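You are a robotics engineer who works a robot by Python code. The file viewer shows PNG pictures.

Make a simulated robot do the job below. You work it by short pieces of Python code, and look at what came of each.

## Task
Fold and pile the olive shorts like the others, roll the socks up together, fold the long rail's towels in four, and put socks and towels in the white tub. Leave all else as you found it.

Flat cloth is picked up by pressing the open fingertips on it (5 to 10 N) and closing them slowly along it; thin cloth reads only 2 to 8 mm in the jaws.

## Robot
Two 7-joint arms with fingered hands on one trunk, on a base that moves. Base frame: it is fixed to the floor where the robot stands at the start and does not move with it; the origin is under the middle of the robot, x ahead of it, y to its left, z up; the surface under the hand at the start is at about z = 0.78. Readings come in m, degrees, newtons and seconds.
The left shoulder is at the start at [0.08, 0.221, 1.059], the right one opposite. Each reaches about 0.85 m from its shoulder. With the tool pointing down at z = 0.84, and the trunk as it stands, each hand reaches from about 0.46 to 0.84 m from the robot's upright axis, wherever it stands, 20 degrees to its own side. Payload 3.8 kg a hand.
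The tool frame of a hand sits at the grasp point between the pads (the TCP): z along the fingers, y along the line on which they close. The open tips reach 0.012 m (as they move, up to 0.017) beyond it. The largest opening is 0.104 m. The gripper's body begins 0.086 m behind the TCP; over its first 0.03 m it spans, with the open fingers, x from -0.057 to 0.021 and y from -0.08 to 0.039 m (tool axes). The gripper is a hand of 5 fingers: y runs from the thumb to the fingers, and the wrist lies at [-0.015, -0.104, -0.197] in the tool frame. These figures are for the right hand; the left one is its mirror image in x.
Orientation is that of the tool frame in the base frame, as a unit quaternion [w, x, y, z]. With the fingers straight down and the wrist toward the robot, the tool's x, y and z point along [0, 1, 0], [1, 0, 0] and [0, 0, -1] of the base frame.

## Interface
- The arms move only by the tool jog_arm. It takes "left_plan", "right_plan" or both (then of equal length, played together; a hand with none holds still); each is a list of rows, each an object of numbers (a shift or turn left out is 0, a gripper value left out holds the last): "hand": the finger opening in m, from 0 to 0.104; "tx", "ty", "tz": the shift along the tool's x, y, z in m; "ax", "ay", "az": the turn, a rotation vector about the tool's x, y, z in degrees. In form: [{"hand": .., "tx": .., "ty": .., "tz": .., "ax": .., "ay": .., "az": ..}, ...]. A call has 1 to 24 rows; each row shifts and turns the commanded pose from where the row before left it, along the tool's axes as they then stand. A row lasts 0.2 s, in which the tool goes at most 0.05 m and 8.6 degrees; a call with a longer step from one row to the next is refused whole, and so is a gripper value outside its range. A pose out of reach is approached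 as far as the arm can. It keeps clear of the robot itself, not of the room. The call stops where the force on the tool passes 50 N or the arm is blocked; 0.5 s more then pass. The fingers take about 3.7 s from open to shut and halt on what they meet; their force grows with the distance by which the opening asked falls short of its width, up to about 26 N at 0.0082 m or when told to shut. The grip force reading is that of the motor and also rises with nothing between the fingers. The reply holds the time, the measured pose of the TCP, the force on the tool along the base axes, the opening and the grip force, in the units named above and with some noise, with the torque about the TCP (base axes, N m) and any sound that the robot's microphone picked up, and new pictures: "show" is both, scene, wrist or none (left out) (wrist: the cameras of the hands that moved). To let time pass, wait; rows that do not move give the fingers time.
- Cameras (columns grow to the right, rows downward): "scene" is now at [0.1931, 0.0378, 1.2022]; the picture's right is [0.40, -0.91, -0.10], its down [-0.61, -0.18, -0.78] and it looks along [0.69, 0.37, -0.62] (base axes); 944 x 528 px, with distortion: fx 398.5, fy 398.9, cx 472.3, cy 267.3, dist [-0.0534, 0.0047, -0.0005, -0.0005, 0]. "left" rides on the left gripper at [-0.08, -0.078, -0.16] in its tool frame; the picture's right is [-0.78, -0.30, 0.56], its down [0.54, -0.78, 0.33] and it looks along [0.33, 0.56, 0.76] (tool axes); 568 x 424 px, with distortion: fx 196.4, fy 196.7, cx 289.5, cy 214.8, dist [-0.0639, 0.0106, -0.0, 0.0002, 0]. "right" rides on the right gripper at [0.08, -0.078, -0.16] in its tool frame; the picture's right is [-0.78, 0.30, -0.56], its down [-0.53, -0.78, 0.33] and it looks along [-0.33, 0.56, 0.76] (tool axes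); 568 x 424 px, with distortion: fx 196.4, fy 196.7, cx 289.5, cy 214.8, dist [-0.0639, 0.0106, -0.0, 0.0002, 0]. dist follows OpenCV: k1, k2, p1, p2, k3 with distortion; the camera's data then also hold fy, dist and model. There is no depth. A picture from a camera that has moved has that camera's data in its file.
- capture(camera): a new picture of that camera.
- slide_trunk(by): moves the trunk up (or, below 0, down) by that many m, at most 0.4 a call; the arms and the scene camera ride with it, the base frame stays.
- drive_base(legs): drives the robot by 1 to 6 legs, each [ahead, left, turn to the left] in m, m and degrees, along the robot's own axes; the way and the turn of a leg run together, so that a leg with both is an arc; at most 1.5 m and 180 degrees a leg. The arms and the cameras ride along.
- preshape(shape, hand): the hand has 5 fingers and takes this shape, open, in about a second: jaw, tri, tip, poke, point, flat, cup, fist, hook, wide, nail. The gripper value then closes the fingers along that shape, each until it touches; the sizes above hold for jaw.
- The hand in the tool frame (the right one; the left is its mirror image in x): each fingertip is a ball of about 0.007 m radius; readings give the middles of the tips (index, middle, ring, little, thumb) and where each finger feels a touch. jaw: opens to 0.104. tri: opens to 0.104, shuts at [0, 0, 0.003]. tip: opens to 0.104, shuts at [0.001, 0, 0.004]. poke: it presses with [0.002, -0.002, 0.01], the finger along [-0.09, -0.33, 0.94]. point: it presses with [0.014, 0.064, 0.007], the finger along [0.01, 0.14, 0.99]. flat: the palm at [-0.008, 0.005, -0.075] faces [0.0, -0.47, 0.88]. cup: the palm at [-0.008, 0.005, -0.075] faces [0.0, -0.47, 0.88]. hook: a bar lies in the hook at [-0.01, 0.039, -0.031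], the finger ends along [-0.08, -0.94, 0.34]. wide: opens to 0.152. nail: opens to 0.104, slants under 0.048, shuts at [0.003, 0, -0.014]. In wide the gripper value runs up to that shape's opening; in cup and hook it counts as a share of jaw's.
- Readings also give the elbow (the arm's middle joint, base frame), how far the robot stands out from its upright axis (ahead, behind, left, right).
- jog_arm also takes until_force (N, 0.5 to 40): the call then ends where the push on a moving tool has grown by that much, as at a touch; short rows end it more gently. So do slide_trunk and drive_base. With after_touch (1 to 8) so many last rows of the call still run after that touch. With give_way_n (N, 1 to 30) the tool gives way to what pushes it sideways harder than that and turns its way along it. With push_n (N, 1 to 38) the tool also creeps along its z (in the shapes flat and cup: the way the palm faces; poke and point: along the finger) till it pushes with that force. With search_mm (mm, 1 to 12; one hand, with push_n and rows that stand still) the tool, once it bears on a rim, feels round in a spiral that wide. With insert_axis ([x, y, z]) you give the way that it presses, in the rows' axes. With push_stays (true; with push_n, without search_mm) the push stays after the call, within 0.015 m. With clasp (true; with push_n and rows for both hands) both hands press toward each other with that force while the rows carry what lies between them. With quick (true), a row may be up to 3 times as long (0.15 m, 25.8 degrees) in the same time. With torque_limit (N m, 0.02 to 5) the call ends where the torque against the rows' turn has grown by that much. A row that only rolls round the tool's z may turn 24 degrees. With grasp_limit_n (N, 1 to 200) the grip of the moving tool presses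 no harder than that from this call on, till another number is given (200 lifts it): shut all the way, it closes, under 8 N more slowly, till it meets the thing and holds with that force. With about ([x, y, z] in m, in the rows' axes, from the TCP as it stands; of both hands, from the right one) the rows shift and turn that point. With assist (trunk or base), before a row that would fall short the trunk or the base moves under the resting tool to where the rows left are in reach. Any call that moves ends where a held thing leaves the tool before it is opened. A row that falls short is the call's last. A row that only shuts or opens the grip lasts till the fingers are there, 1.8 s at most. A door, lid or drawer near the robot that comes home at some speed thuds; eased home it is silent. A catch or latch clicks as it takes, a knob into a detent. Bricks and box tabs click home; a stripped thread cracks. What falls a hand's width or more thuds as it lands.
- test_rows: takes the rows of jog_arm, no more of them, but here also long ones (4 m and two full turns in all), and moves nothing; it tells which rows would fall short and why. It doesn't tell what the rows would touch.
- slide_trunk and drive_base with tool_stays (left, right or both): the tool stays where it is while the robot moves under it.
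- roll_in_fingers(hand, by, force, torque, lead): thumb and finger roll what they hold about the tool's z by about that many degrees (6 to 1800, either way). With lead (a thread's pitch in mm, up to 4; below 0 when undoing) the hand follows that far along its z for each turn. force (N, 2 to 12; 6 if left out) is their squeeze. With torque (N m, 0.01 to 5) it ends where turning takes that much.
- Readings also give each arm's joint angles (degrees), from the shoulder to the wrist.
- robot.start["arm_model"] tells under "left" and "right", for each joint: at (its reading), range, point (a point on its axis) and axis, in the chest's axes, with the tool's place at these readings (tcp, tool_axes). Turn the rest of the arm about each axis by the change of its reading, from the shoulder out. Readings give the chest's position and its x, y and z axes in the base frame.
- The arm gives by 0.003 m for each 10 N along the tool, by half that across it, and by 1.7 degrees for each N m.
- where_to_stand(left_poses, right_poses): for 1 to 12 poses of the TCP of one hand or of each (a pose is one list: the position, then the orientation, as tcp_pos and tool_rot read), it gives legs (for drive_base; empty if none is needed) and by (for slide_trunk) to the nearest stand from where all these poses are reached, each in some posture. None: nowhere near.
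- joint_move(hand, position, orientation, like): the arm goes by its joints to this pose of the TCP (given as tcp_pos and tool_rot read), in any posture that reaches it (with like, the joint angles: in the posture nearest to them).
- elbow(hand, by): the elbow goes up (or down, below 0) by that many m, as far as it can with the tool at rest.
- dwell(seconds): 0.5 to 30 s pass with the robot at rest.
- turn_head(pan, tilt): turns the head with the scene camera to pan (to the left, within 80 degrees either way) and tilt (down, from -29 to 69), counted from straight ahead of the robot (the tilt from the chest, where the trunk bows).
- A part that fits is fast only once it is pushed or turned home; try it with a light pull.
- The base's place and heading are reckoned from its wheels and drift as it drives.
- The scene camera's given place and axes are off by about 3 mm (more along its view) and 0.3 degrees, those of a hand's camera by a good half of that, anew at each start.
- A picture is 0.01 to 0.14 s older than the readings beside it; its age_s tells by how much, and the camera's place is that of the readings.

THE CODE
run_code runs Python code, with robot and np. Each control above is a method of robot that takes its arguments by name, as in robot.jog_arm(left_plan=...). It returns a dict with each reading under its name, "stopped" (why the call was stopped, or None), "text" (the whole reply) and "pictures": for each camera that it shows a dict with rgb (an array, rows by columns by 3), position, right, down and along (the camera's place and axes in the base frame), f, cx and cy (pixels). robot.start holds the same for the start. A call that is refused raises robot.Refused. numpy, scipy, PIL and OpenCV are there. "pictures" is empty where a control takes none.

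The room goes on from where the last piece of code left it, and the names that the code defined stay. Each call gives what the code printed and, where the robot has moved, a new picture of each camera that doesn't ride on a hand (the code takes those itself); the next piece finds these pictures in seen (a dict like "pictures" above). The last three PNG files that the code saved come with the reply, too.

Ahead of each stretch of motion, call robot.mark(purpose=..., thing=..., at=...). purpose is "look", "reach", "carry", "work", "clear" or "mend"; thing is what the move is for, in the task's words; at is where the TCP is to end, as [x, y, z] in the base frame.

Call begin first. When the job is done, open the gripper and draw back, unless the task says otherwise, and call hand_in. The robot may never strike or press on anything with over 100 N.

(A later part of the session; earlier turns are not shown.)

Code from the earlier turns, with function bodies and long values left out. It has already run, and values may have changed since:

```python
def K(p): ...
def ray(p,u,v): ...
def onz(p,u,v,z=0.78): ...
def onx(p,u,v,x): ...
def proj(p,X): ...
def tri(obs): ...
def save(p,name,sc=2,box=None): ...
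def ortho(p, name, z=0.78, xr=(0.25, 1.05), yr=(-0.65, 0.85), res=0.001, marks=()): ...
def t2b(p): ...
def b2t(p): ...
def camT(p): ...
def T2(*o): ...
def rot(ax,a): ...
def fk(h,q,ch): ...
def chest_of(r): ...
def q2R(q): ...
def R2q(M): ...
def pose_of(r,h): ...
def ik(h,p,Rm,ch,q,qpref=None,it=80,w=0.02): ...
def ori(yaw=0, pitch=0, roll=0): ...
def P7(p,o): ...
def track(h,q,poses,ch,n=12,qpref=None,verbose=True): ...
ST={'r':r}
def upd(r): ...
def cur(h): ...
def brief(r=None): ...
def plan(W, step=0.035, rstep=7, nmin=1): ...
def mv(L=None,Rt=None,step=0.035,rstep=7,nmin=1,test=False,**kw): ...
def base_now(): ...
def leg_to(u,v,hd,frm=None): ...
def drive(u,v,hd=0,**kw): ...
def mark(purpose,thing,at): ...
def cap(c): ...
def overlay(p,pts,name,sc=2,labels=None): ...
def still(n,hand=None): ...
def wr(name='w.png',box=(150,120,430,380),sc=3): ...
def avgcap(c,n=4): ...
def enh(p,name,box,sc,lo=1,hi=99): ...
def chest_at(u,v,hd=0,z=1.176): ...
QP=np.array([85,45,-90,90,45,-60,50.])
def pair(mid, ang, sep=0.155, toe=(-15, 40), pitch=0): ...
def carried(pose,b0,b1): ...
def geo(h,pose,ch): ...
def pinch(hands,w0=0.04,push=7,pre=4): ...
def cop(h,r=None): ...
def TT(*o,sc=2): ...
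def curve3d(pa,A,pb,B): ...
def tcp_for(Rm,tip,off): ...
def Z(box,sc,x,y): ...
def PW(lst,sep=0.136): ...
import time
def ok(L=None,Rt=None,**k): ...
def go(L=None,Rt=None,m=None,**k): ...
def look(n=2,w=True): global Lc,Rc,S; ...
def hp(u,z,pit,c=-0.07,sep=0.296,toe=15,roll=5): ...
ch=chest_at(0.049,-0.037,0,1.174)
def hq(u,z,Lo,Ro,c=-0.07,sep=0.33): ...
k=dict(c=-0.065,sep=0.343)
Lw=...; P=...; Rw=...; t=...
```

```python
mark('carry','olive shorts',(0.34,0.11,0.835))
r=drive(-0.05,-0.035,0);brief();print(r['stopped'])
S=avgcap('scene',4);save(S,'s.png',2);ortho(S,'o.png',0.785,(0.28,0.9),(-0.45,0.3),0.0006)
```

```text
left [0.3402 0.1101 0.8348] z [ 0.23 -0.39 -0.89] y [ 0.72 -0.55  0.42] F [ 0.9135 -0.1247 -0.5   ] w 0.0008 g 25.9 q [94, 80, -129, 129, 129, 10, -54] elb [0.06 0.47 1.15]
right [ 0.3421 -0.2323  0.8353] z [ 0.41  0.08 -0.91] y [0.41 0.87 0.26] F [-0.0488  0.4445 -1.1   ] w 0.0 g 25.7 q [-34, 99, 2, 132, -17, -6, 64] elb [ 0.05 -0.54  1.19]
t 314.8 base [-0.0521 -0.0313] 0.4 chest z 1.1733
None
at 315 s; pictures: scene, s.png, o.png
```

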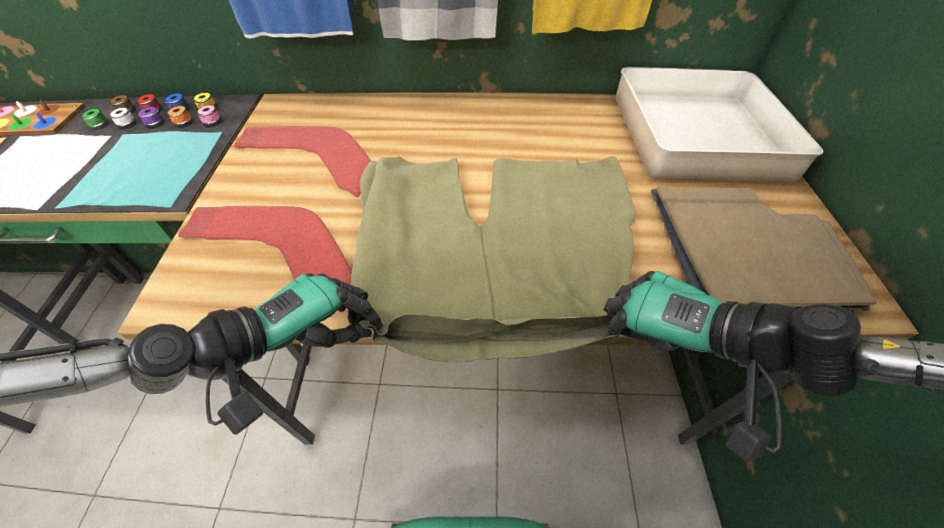

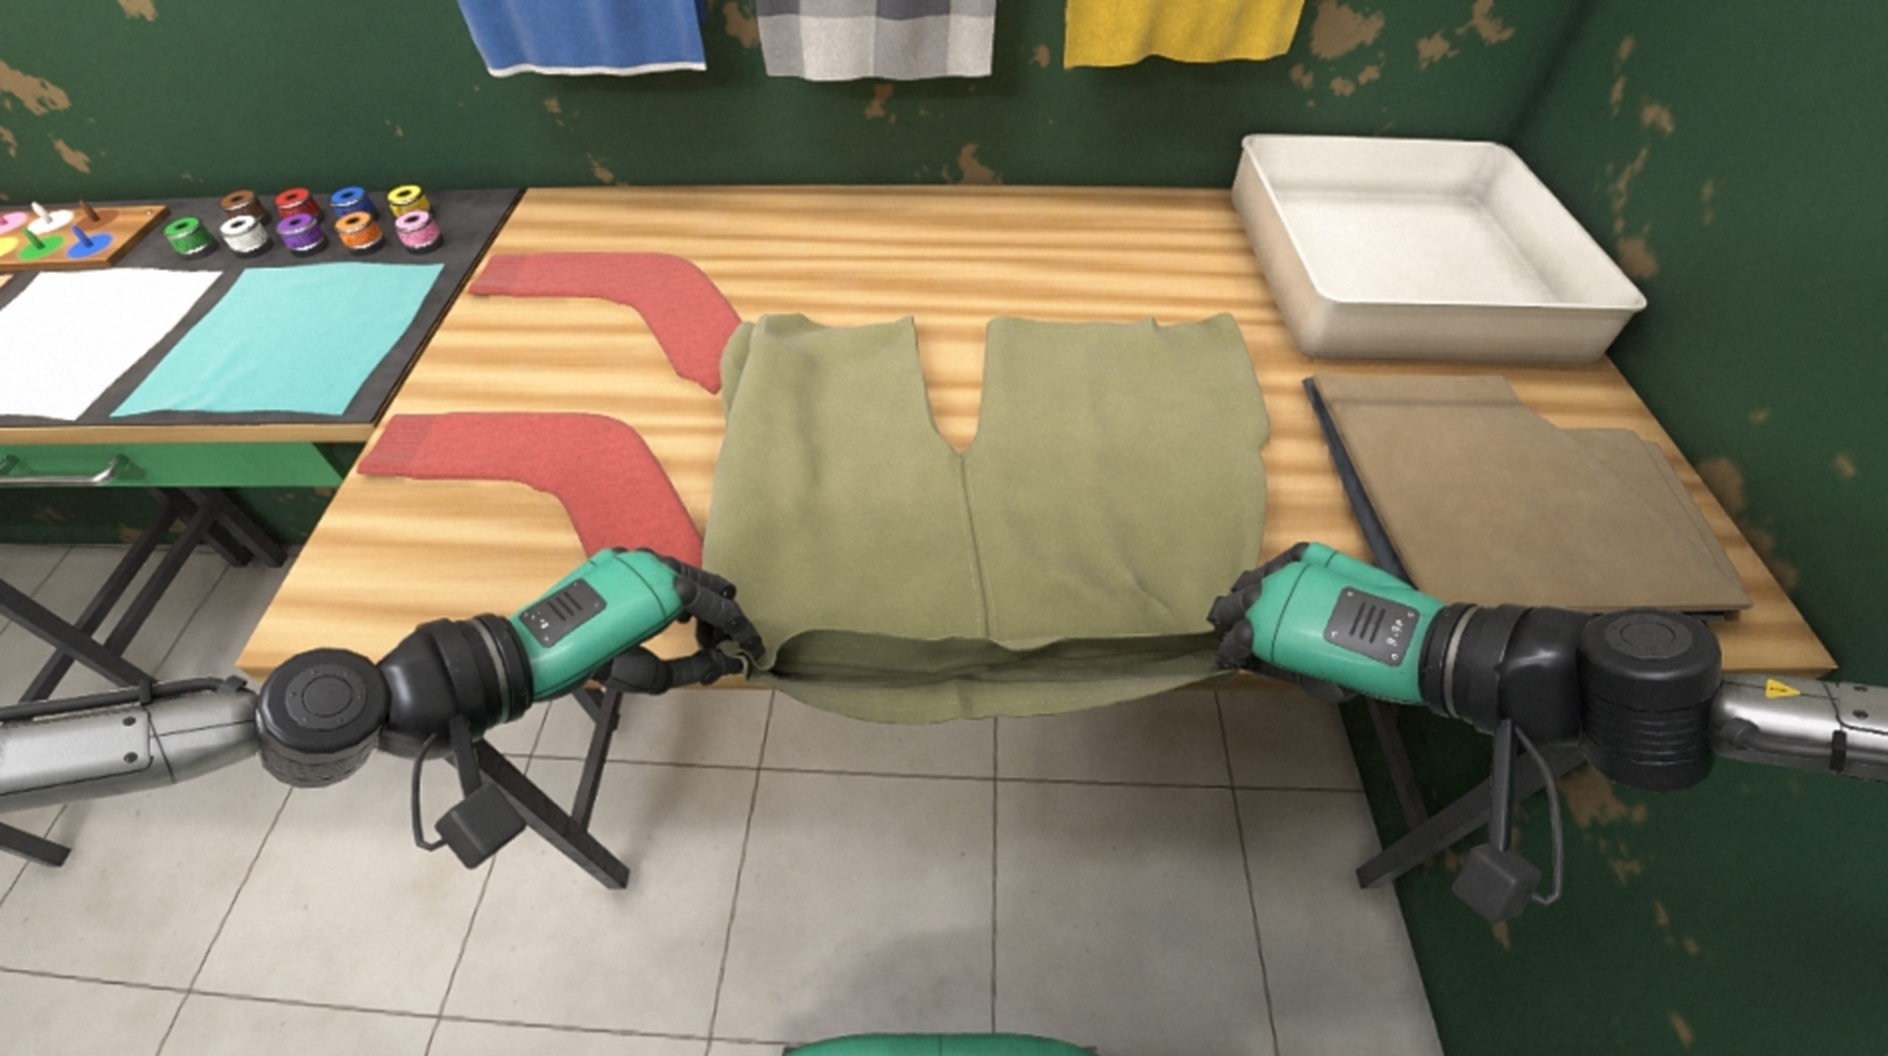

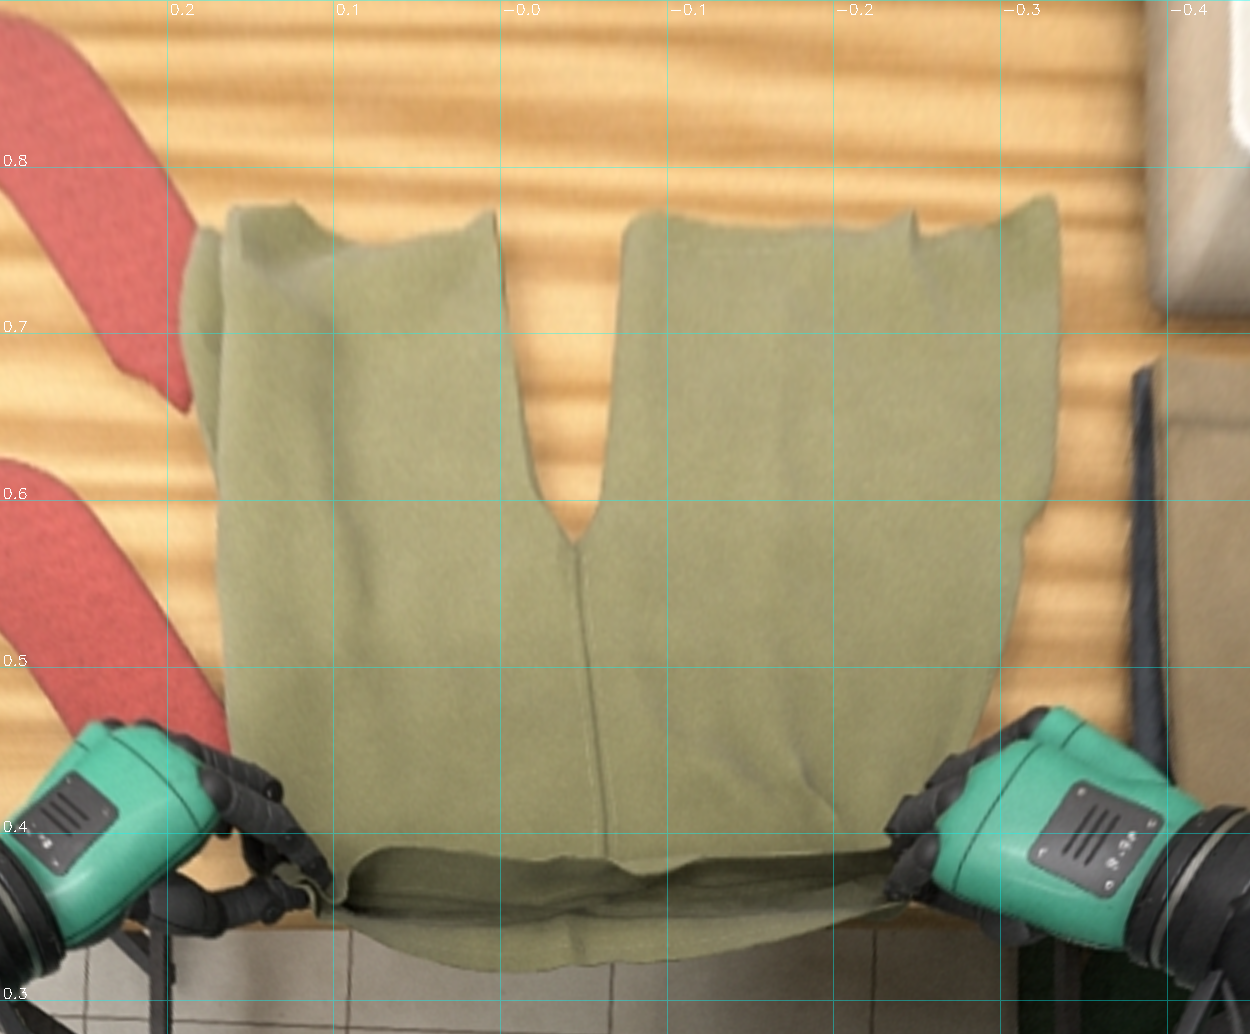

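```python
Lp=[((0.335,0.11,0.82),ori(-60,20)),((0.33,-0.06,0.95),ori(-80,30)),((0.33,-0.23,0.82),ori(-85,5))]
Rp=[((0.71,0.04,0.80),ori(70,5,-20)),((0.72,-0.06,1.02),ori(60,20,-25)),((0.74,-0.31,0.82),ori(45,0,-20))]
w_=robot.where_to_stand(left_poses=[P7(np.array(p),o) for p,o in Lp],right_poses=[P7(np.array(p),o) for p,o in Rp]);print(w_['text'])
for b in [(-0.05,-0.03,0,1.174),(0.0,-0.03,0,1.174),(-0.02,-0.03,0,1.069),(0.0,-0.05,10,1.10),(0.02,-0.08,10,1.12),(0.03,-0.05,15,1.174)]:
    c_=chest_at(*b);print(b,[round(geo('left',(np.array(p),o),c_)[0],2) for p,o in Lp],[round(geo('right',(np.array(p),o),c_)[0],2) for p,o in Rp])
print(ST['r']['stands out'],S['position'])
Lc=avgcap('left',4);Rc=avgcap('right',4);enh(S,'s.png',(340,145,480,290),8,2,98);save(Lc,'l.png',2)
```

```text
legs: [[0.15, 0.0, 0.0], [0.0, 0.0, 15.0]]
by: 0.0
(-0.05, -0.03, 0, 1.174) [np.float64(0.34), np.float64(0.34), np.float64(0.48)] [np.float64(0.68), np.float64(0.59), np.float64(0.66)]
(0.0, -0.03, 0, 1.174) [np.float64(0.3), np.float64(0.29), np.float64(0.45)] [np.float64(0.63), np.float64(0.54), np.float64(0.61)]
(-0.02, -0.03, 0, 1.069) [np.float64(0.23), np.float64(0.26), np.float64(0.41)] [np.float64(0.6), np.float64(0.53), np.float64(0.58)]
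(0.0, -0.05, 10, 1.1) [np.float64(0.28), np.float64(0.29), np.float64(0.43)] [np.float64(0.56), np.float64(0.48), np.float64(0.53)]
(0.02, -0.08, 10, 1.12) [np.float64(0.29), np.float64(0.27), np.float64(0.4)] [np.float64(0.56), np.float64(0.48), np.float64(0.52)]
(0.03, -0.05, 15, 1.174) [np.float64(0.33), np.float64(0.32), np.float64(0.46)] [np.float64(0.56), np.float64(0.46), np.float64(0.53)]
[0.44, 0.36, 0.58, 0.58] [ 0.0805 -0.0334  1.2962]
at 315 s; pictures: scene, s.png, l.png
```

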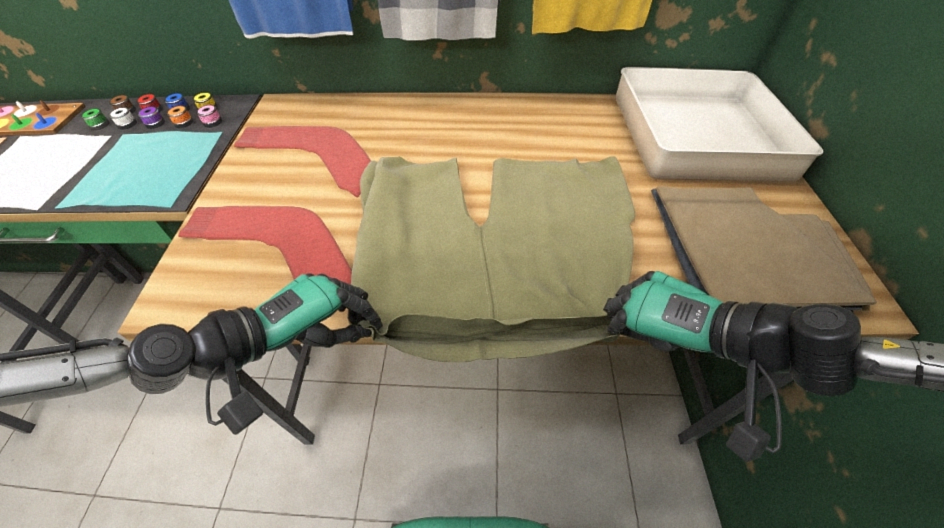

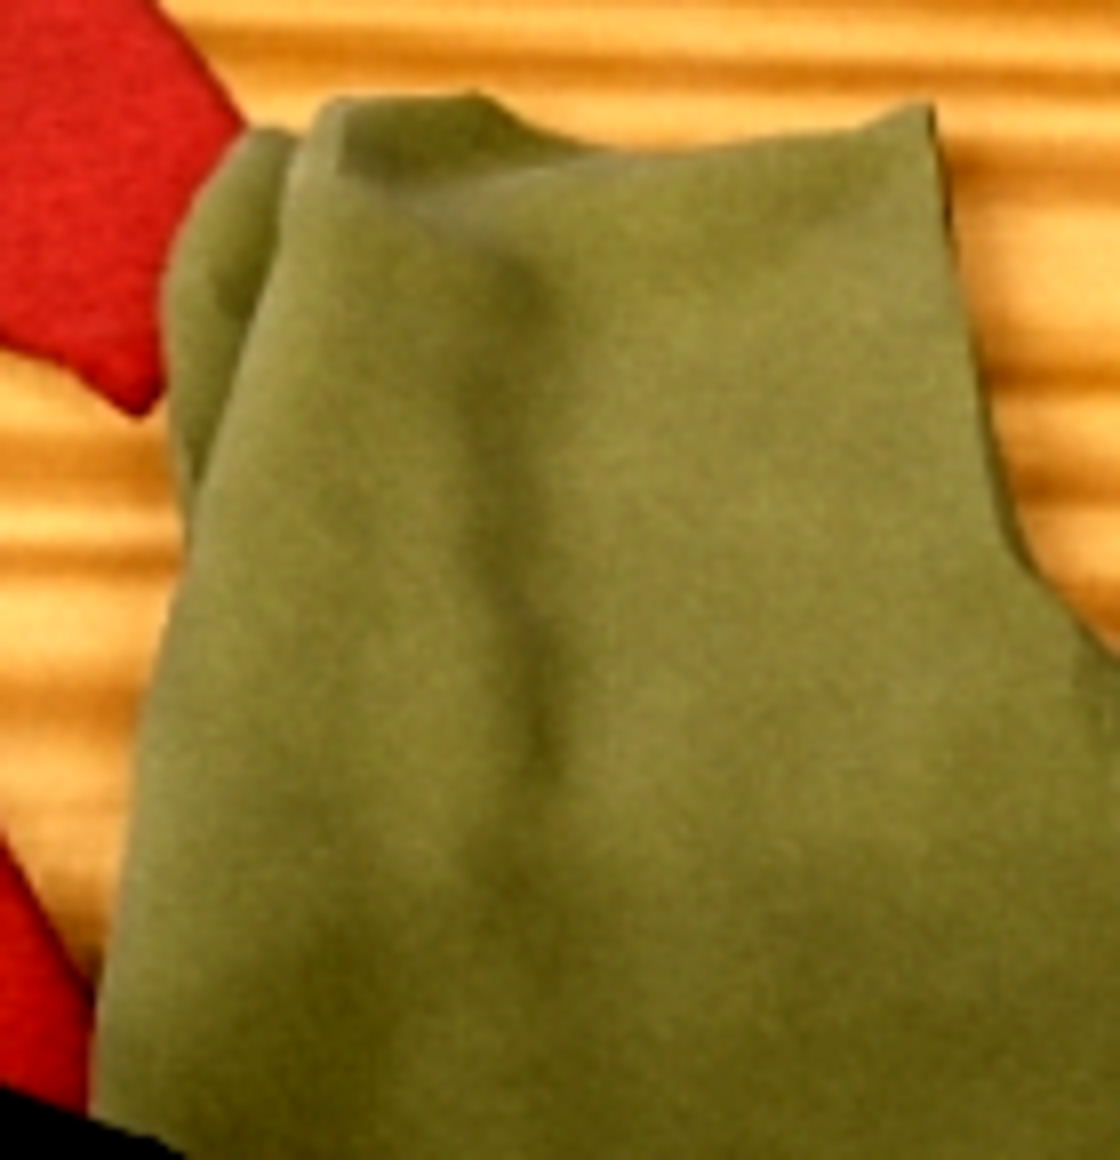

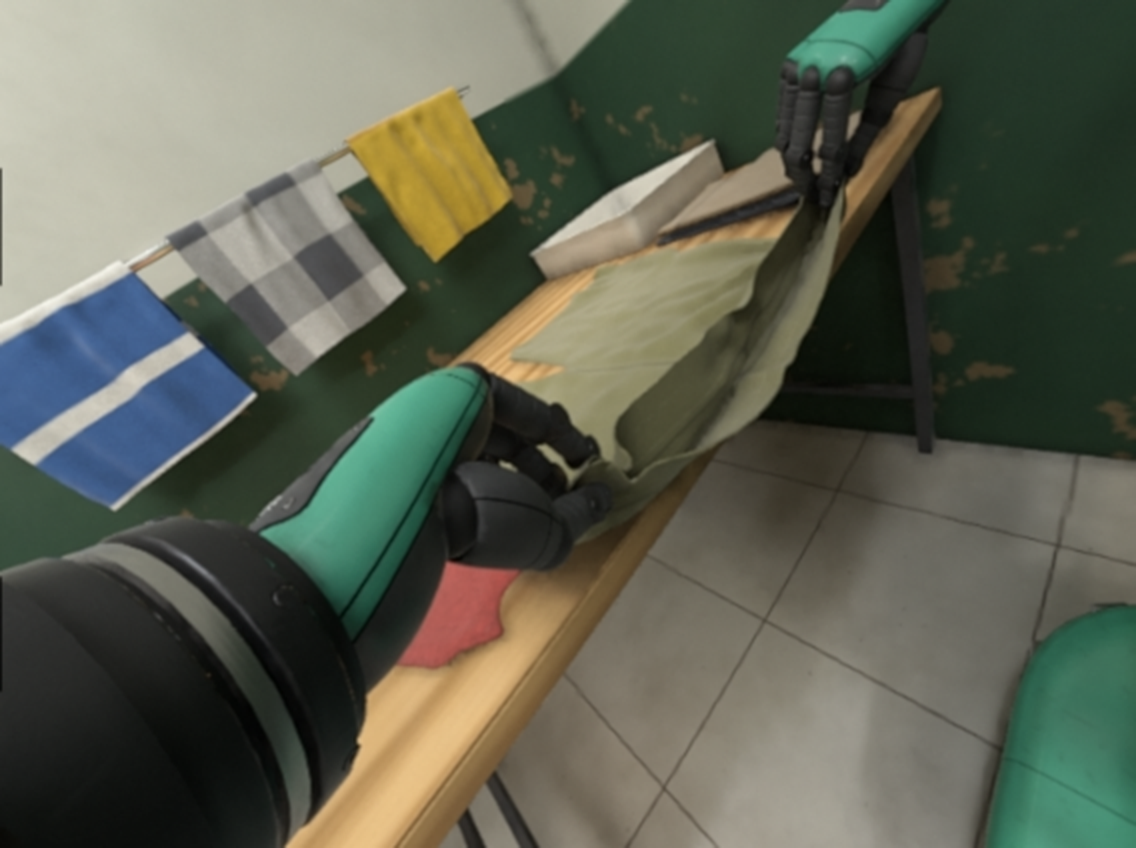

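```python
pr,Rr=cur('right')
r=go(None,[((0.338,-0.240,0.812),ori(68,12,-25))],('clear','olive shorts',(0.40,-0.25,0.95)),step=0.015)
r=upd(robot.jog_arm(right_plan=still(1,0.035)))
r=go(None,[((0.325,-0.245,0.85),ori(68,8,-15),0.035),((0.36,-0.26,0.92),ori(66,6,-15),0.045)],step=0.025)
S=avgcap('scene',3);save(S,'s.png',2)
ch=chest_at(-0.052,-0.031,0.4,1.174)
q2=np.array(ST['r']['right_joint angles'],float)
tg=((0.52,-0.20,0.99),ori(60,5,-15))
q,ep,er,pts=ik('right',np.array(tg[0]),tg[1],ch,[80,60,-90,100,90,-40,-20],qpref=QP);print(np.round(q),ep,er,np.round(pts[3],2))
for t in np.linspace(0,1,7):
    p,Rm,pp,_=fk('right',q2+(q-q2)*t,ch);print(np.round(p,2),'elb',np.round(pp[3],2),'wr',np.round(pp[5],2))
```

```text
left [0.3397 0.1101 0.8355] z [ 0.23 -0.39 -0.89] y [ 0.72 -0.55  0.42] F [ 0.7747 -0.4998 -0.4   ] w 0.0008 g 26.8 q [94, 80, -129, 129, 130, 10, -54] elb [0.06 0.47 1.15]
right [ 0.3375 -0.2398  0.812 ] z [ 0.46  0.02 -0.89] y [0.36 0.91 0.21] F [-0.9417  1.2013 -0.6   ] w 0.0 g 26.2 q [-48, 98, 11, 131, -23, -9, 60] elb [ 0.05 -0.54  1.17]
t 315.7 base [-0.052  -0.0312] 0.4 chest z 1.1734
left [0.3398 0.1101 0.8355] z [ 0.23 -0.39 -0.89] y [ 0.72 -0.55  0.42] F [ 0.8235 -0.9444  0.    ] w 0.0008 g 26.1 q [94, 80, -129, 129, 130, 10, -54] elb [0.06 0.47 1.15]
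right [ 0.3593 -0.2594  0.9196] z [ 0.28 -0.01 -0.96] y [0.4  0.91 0.11] F [-0.2993  1.4968 -1.6   ] w 0.0465 g 0.0 q [-10, 127, -10, 132, 2, 6, 72] elb [ 0.07 -0.49  1.32]
t 318.6 base [-0.052  -0.0312] 0.4 chest z 1.1733
[ 87.  60. -77. 103.  86. -51. -21.] 9.992007221626409e-16 9.860159226199421e-14 [ 0.17 -0.49  1.15]
[ 0.36 -0.26  0.92] elb [ 0.07 -0.49  1.32] wr [ 0.28 -0.35  1.1 ]
[ 0.43 -0.33  0.97] elb [ 0.03 -0.52  1.29] wr [ 0.28 -0.4   1.12]
[ 0.47 -0.39  0.98] elb [ 0.01 -0.54  1.23] wr [ 0.29 -0.43  1.12]
[ 0.49 -0.4   0.97] elb [ 0.02 -0.54  1.18] wr [ 0.32 -0.43  1.11]
[ 0.52 -0.36  0.96] elb [ 0.06 -0.54  1.14] wr [ 0.36 -0.4   1.11]
[ 0.53 -0.28  0.97] elb [ 0.11 -0.52  1.13] wr [ 0.4  -0.35  1.13]
[ 0.52 -0.2   0.99] elb [ 0.17 -0.49  1.15] wr [ 0.43 -0.29  1.17]
at 319 s; pictures: scene, s.png
```

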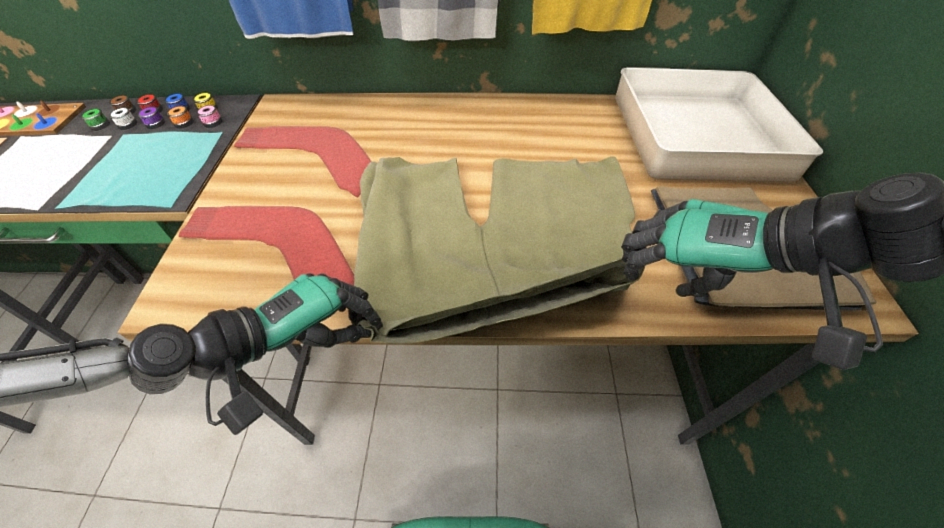

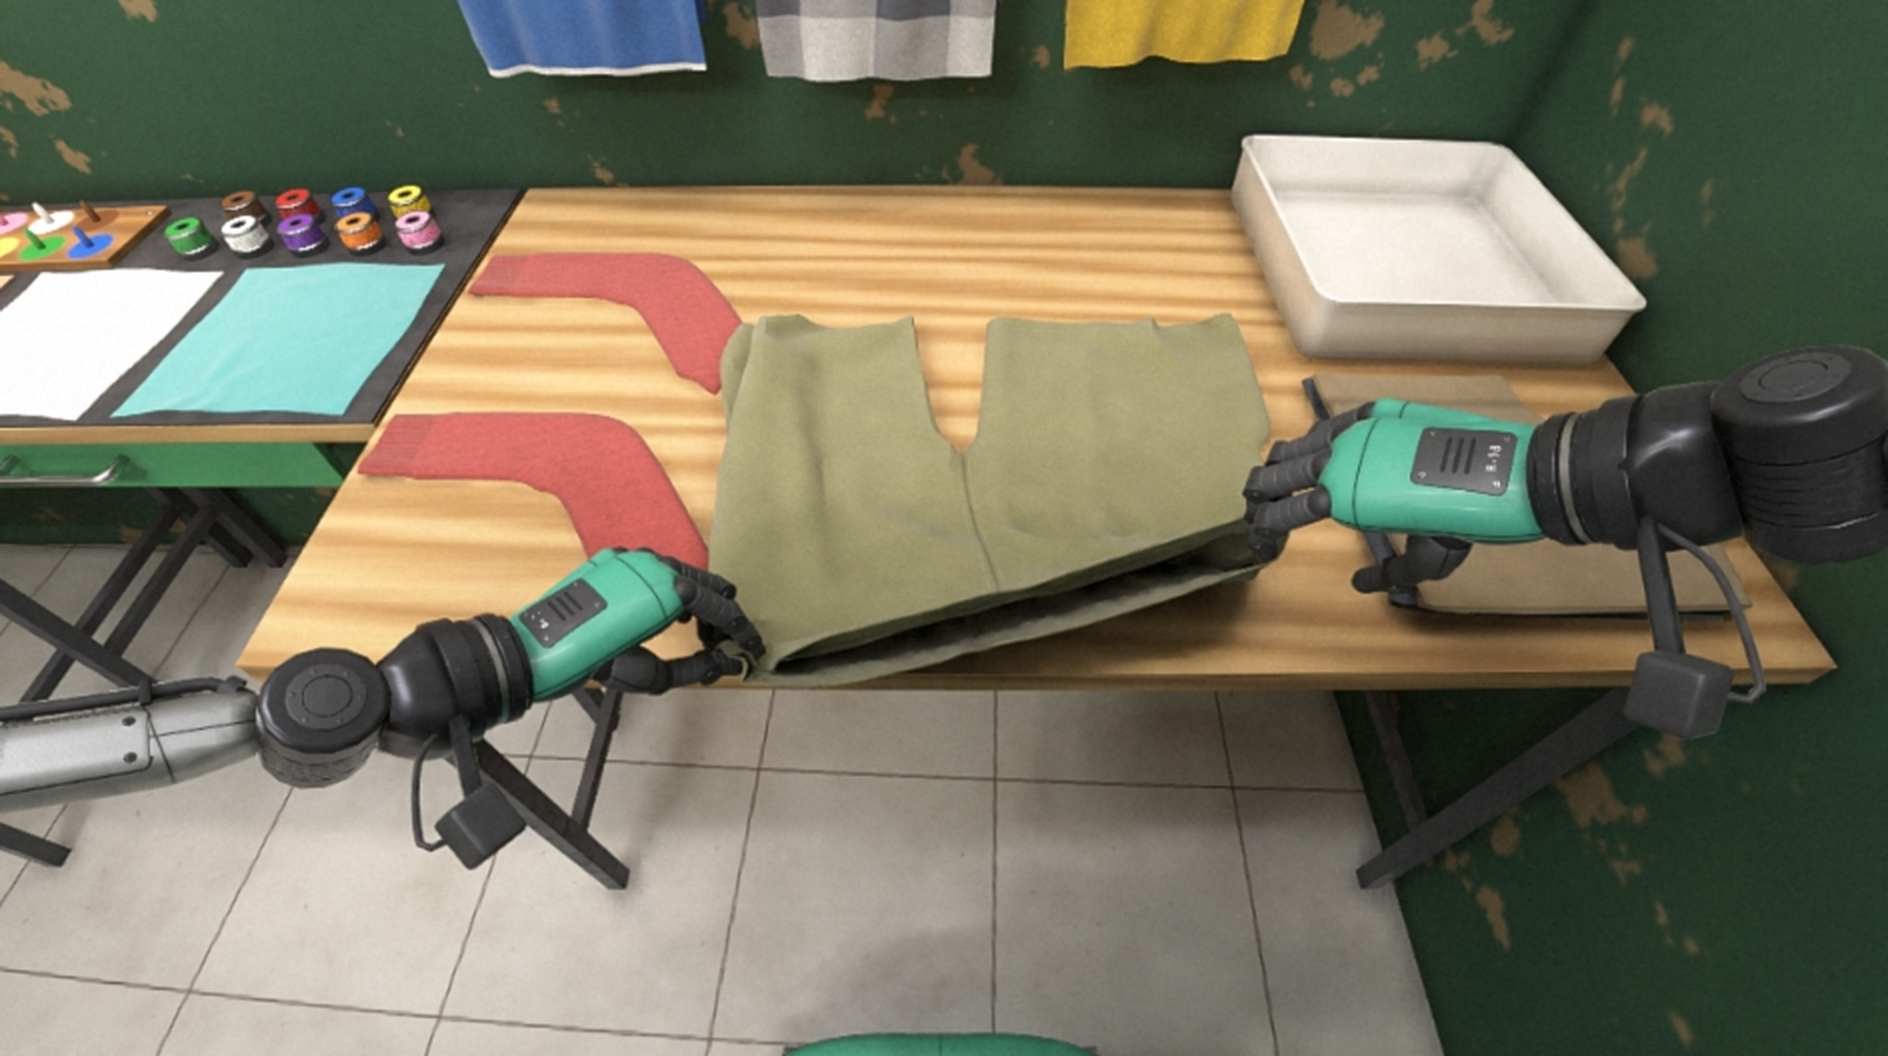

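```python
r=go(None,[((0.335,-0.225,0.84),ori(68,8,-25),0.045),((0.33,-0.212,0.815),ori(68,12,-30),0.045),((0.29,-0.212,0.845),ori(70,12,-28),0.045),((0.28,-0.225,0.88),ori(72,8,-18),0.045)],('mend','olive shorts'),step=0.025)
S=avgcap('scene',3);save(S,'s.png',2)
```

```text
NOT RUN: right hand would fall short: row 9, 10 (row 9: joint 4 at its end (1 is at the shoulder); short by 0.02 m and 6.0 degrees; the last pose is in reach with the trunk moved by 0.05 m; with assist the robot looks for a place from which the rows are in reach)
at 319 s; pictures: scene, s.png
```

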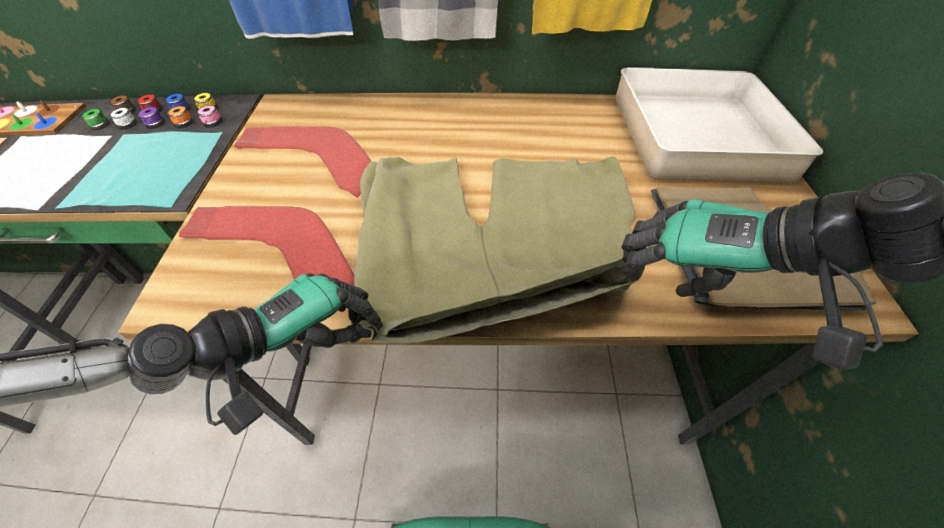

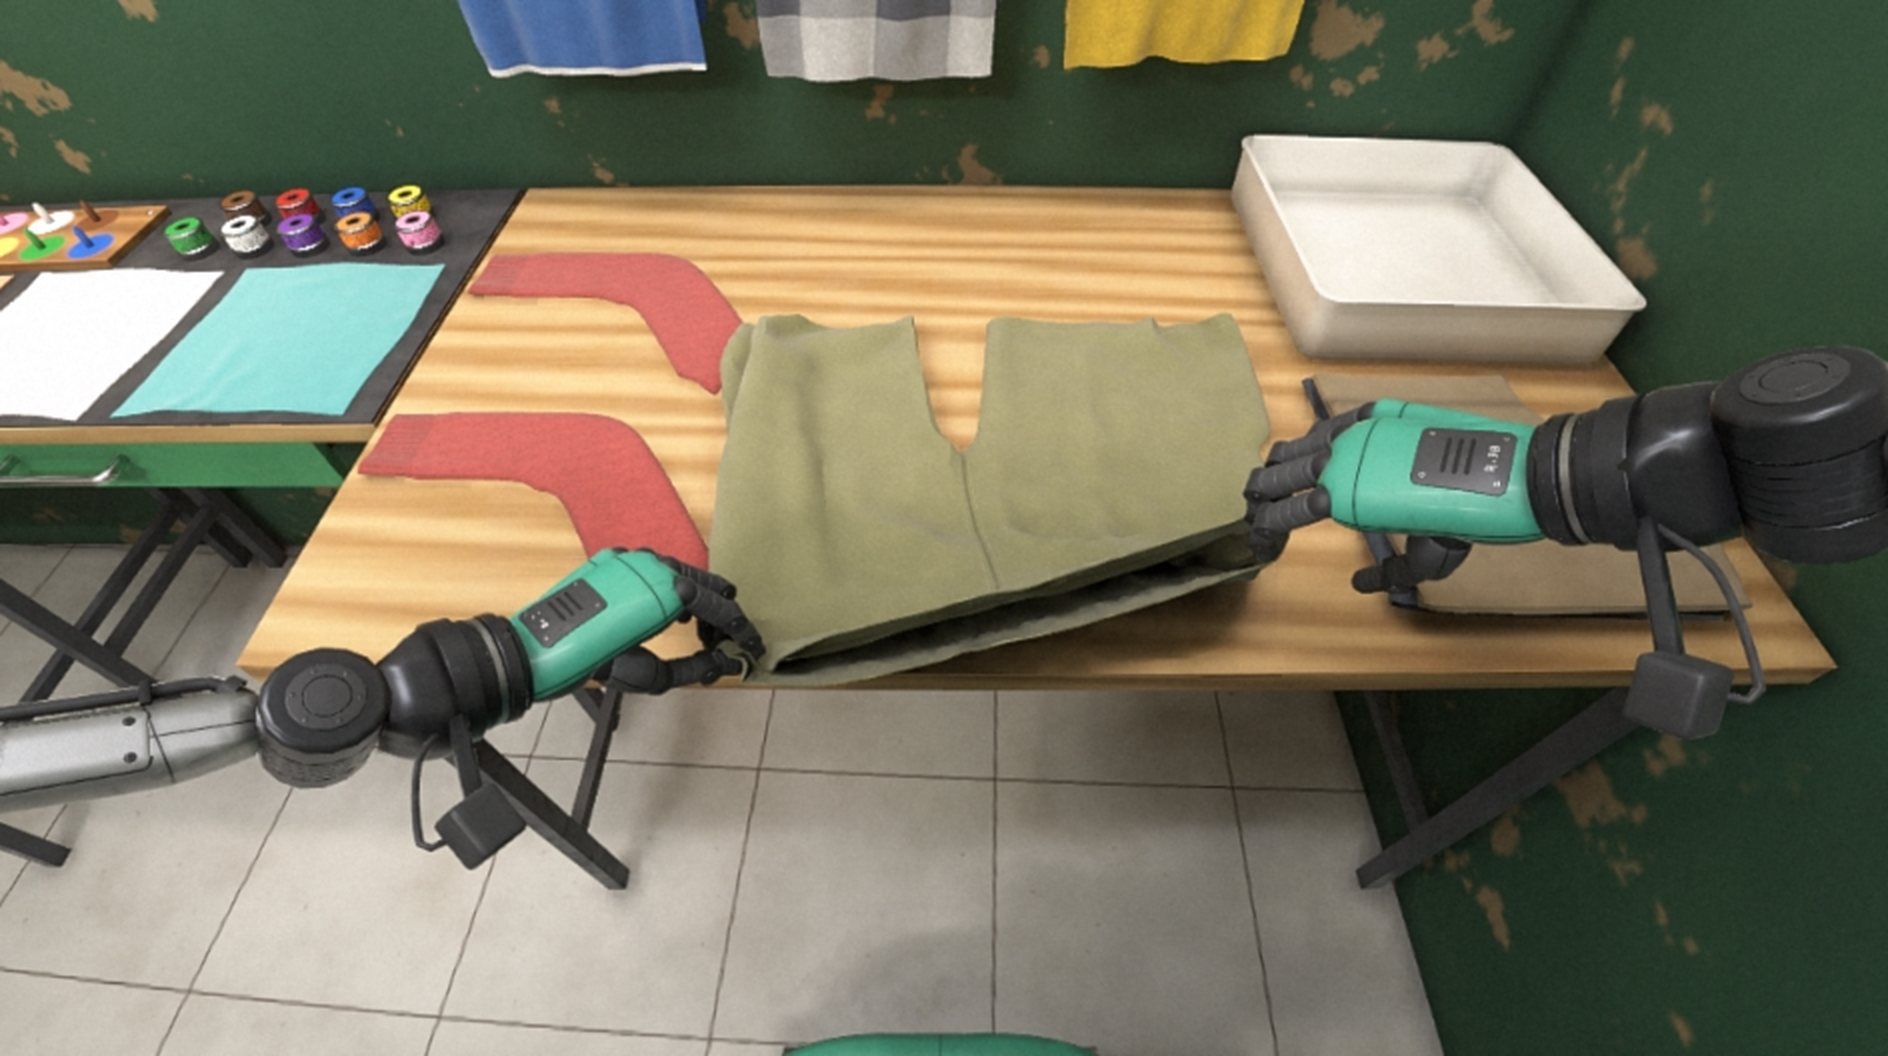

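```python
q2=np.array(ST['r']['left_joint angles'],float)
for tgl in [((0.34,0.02,0.92),ori(-70,5,0)),((0.34,0.02,0.92),ori(-60,0,-10)),((0.34,0.03,0.91),ori(-45,5,-10))]:
    q,ep,er,pts=ik('left',np.array(tgl[0]),tgl[1],ch,[90,60,-100,110,110,-30,-20],qpref=np.array([95,60,-110,110,110,-40,-20.]));print(np.round(q),ep,er,np.round(pts[3],2))
    print([np.round(fk('left',q2+(q-q2)*t,ch)[0],3).tolist() for t in np.linspace(0,1,6)])
    ws=[]
    for t in np.linspace(0,1,6)[1:]:
        p,Rm,_,_=fk('left',q2+(q-q2)*t,ch);ws.append((p,Rm))
    print(ok(ws))
```

```text
[ 102.   59. -107.  127.   86.  -36.   -3.] 3.8121313115653474e-16 4.5722852217139156e-14 [0.17 0.43 1.18]
[[0.341, 0.113, 0.837], [0.336, 0.072, 0.863], [0.327, 0.045, 0.881], [0.323, 0.029, 0.894], [0.327, 0.022, 0.905], [0.34, 0.02, 0.92]]
every row is in reach
[ 104.   56. -108.  124.   92.  -40.    7.] 5.591840158064429e-16 2.2794073119196194e-14 [0.18 0.42 1.18]
[[0.341, 0.113, 0.837], [0.337, 0.072, 0.861], [0.329, 0.045, 0.879], [0.325, 0.029, 0.892], [0.328, 0.022, 0.905], [0.34, 0.02, 0.92]]
every row is in reach
[  94.   63. -103.  132.   66.  -38.   34.] 4.511882036597708e-16 2.6442933054580558e-14 [0.15 0.44 1.16]
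[[0.341, 0.113, 0.837], [0.326, 0.07, 0.863], [0.311, 0.044, 0.878], [0.305, 0.033, 0.886], [0.315, 0.03, 0.894], [0.34, 0.03, 0.91]]
every row is in reach
at 319 s; pictures: scene
```

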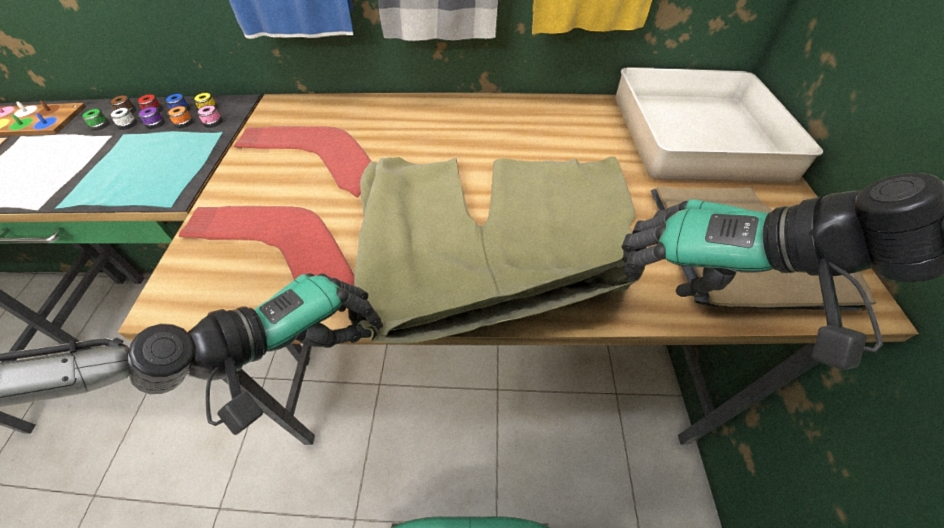

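```python
def chn():
    r=ST['r'];b=base_now();return chest_at(b[0],b[1],b[2],r['chest position'][2])
def jw(h,tg,seed=None,qpref=QP,n=5,show=True):
    c_=chn();q0=np.array(ST['r'][h+'_joint angles'],float)
    q,ep,er,pts=ik(h,np.array(tg[0],float),tg[1],c_,qpref if seed is None else seed,qpref=np.array(qpref,float))
    p0,R0_=cur(h);f0=fk(h,q0,c_);ws=[]
    for t in np.linspace(0,1,n+1)[1:]:
        p,Rm,_,_=fk(h,q0+(q-q0)*t,c_);ws.append((p+(p0-f0[0])*(1-t),Rm)+tuple(tg[2:]))
    ws[-1]=(np.array(tg[0],float),tg[1])+tuple(tg[2:])
    if show: print(h,np.round(q),round(ep,4),[np.round(w[0],2).tolist() for w in ws])
    return ws
ws=jw('left',((0.34,0.02,0.92),ori(-70,5,0)),qpref=[95,60,-110,110,110,-40,-20.])
pl,Rl=cur('left')
Rd=ori(72,14,-22)
Lw=[(pl,Rl)]+ws+[ws[-1],ws[-1]]
Rw=[((0.335,-0.255,0.815),Rd)]+[((0.335,-0.255+0.002*i,0.815),Rd) for i in range(5)]+[((0.315,-0.245,0.855),ori(76,20,-15)),((0.33,-0.26,0.91),ori(76,14,-8))]
r=go(Lw,Rw,('mend','olive shorts'),step=0.03,rstep=8)
S=avgcap('scene',3);save(S,'s.png',2)
```

```text
left [ 103.   59. -108.  127.   87.  -36.   -3.] 0.0 [[0.34, 0.07, 0.86], [0.33, 0.04, 0.88], [0.32, 0.03, 0.89], [0.33, 0.02, 0.91], [0.34, 0.02, 0.92]]
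left [0.3401 0.021  0.9196] z [ 0.03 -0.08 -1.  ] y [ 0.34 -0.94  0.09] F [ 0.5036 -0.0797 -0.5   ] w 0.0008 g 26.3 q [121, 54, -128, 127, 93, -25, -4] elb [0.17 0.41 1.24]
right [ 0.3292 -0.2603  0.9105] z [ 0.19  0.2  -0.96] y [0.24 0.94 0.24] F [-0.3996  0.361  -0.6   ] w 0.0456 g 0.0 q [-8, 117, -15, 126, -2, 26, 66] elb [ 0.05 -0.52  1.29]
t 323.1 base [-0.052  -0.0312] 0.4 chest z 1.176
at 323 s; pictures: scene, s.png
```

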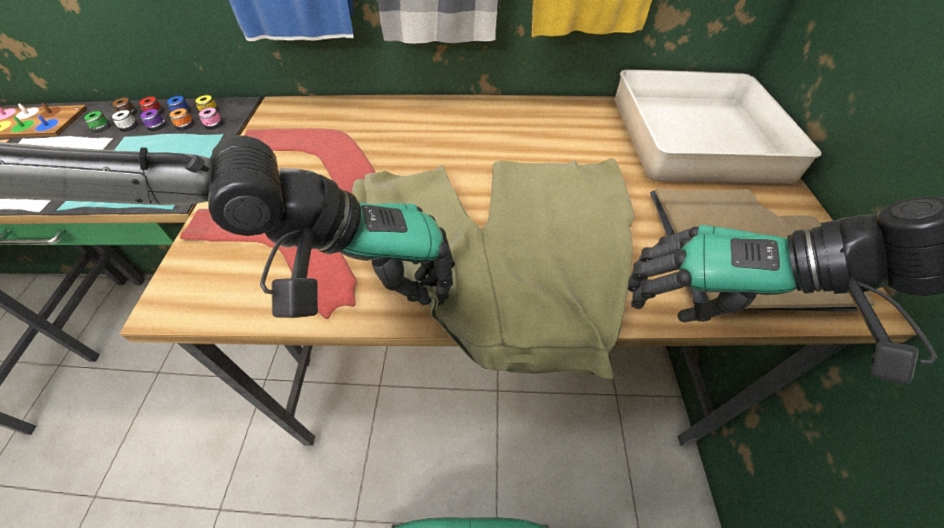

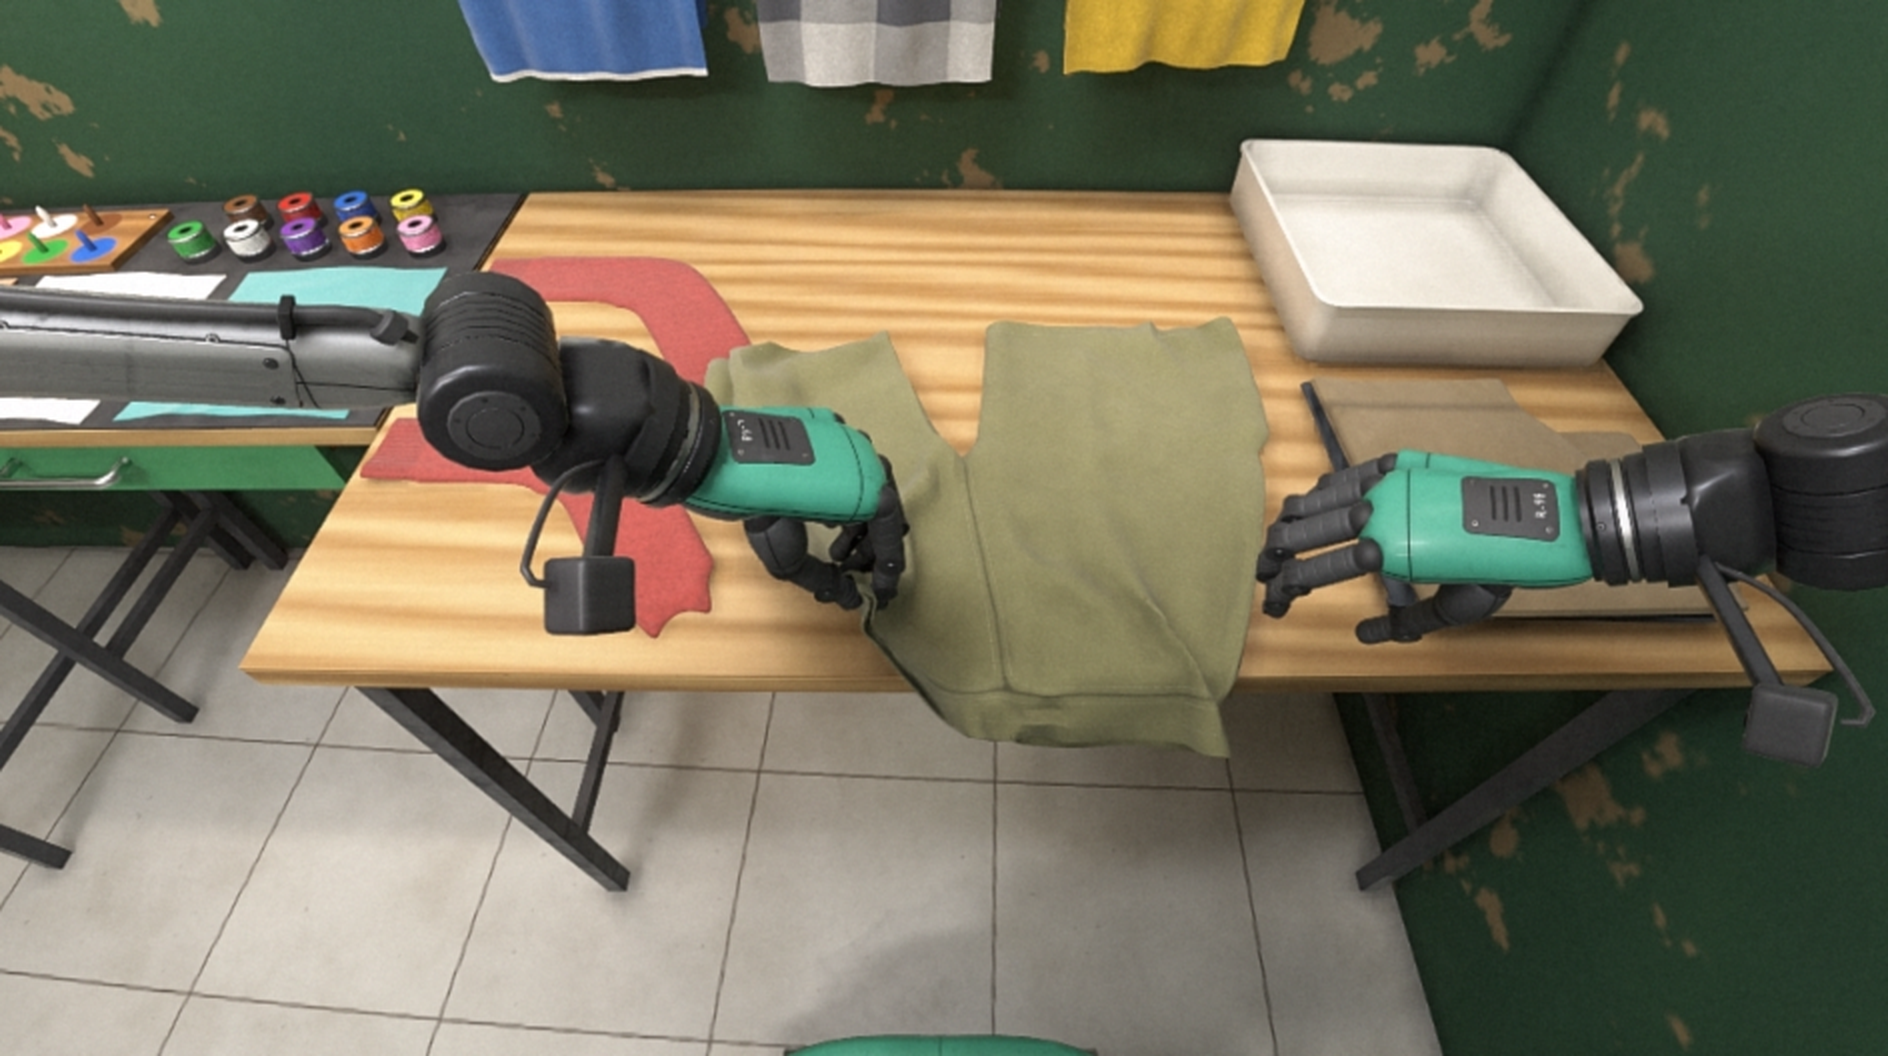

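```python
ch=chn();q2=np.array(ST['r']['right_joint angles'],float)
tg=((0.53,-0.22,0.98),ori(58,5,-15))
q,ep,er,pts=ik('right',np.array(tg[0]),tg[1],ch,[80,60,-90,100,90,-40,-20],qpref=QP);print(np.round(q),ep,er,np.round(pts[3],2))
print([np.round(fk('right',q2+(q-q2)*t,ch)[0],2).tolist() for t in np.linspace(0,1,7)])
mark('reach','olive shorts',(0.72,0.12,0.81))
pp=P7(np.array(tg[0]),tg[1])
r=upd(robot.joint_move(hand='right',position=pp[:3],orientation=pp[3:],like=[float(x) for x in q]));brief()
Lc=avgcap('left',3);Rc=avgcap('right',3);save(Lc,'l.png',2);save(Rc,'r.png',2)
```

```text
[ 86.  60. -78. 100.  86. -49. -23.] 8.675560052622147e-16 6.265636588072048e-14 [ 0.16 -0.49  1.15]
[[0.33, -0.26, 0.91], [0.42, -0.31, 0.95], [0.48, -0.36, 0.97], [0.51, -0.38, 0.97], [0.54, -0.35, 0.96], [0.54, -0.29, 0.96], [0.53, -0.22, 0.98]]
left [0.3402 0.0202 0.9199] z [ 0.03 -0.08 -1.  ] y [ 0.34 -0.94  0.09] F [ 0.573   0.1079 -0.7   ] w 0.0008 g 26.0 q [122, 54, -128, 127, 94, -26, -4] elb [0.17 0.41 1.23]
right [ 0.5302 -0.2198  0.9799] z [ 0.26 -0.06 -0.96] y [0.53 0.85 0.09] F [-0.4098  0.045  -0.5   ] w 0.0456 g 0.1 q [83, 59, -74, 100, 85, -51, -23] elb [ 0.17 -0.49  1.14]
t 326.6 base [-0.0519 -0.0312] 0.4 chest z 1.1725
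at 327 s; pictures: scene, l.png, r.png
```

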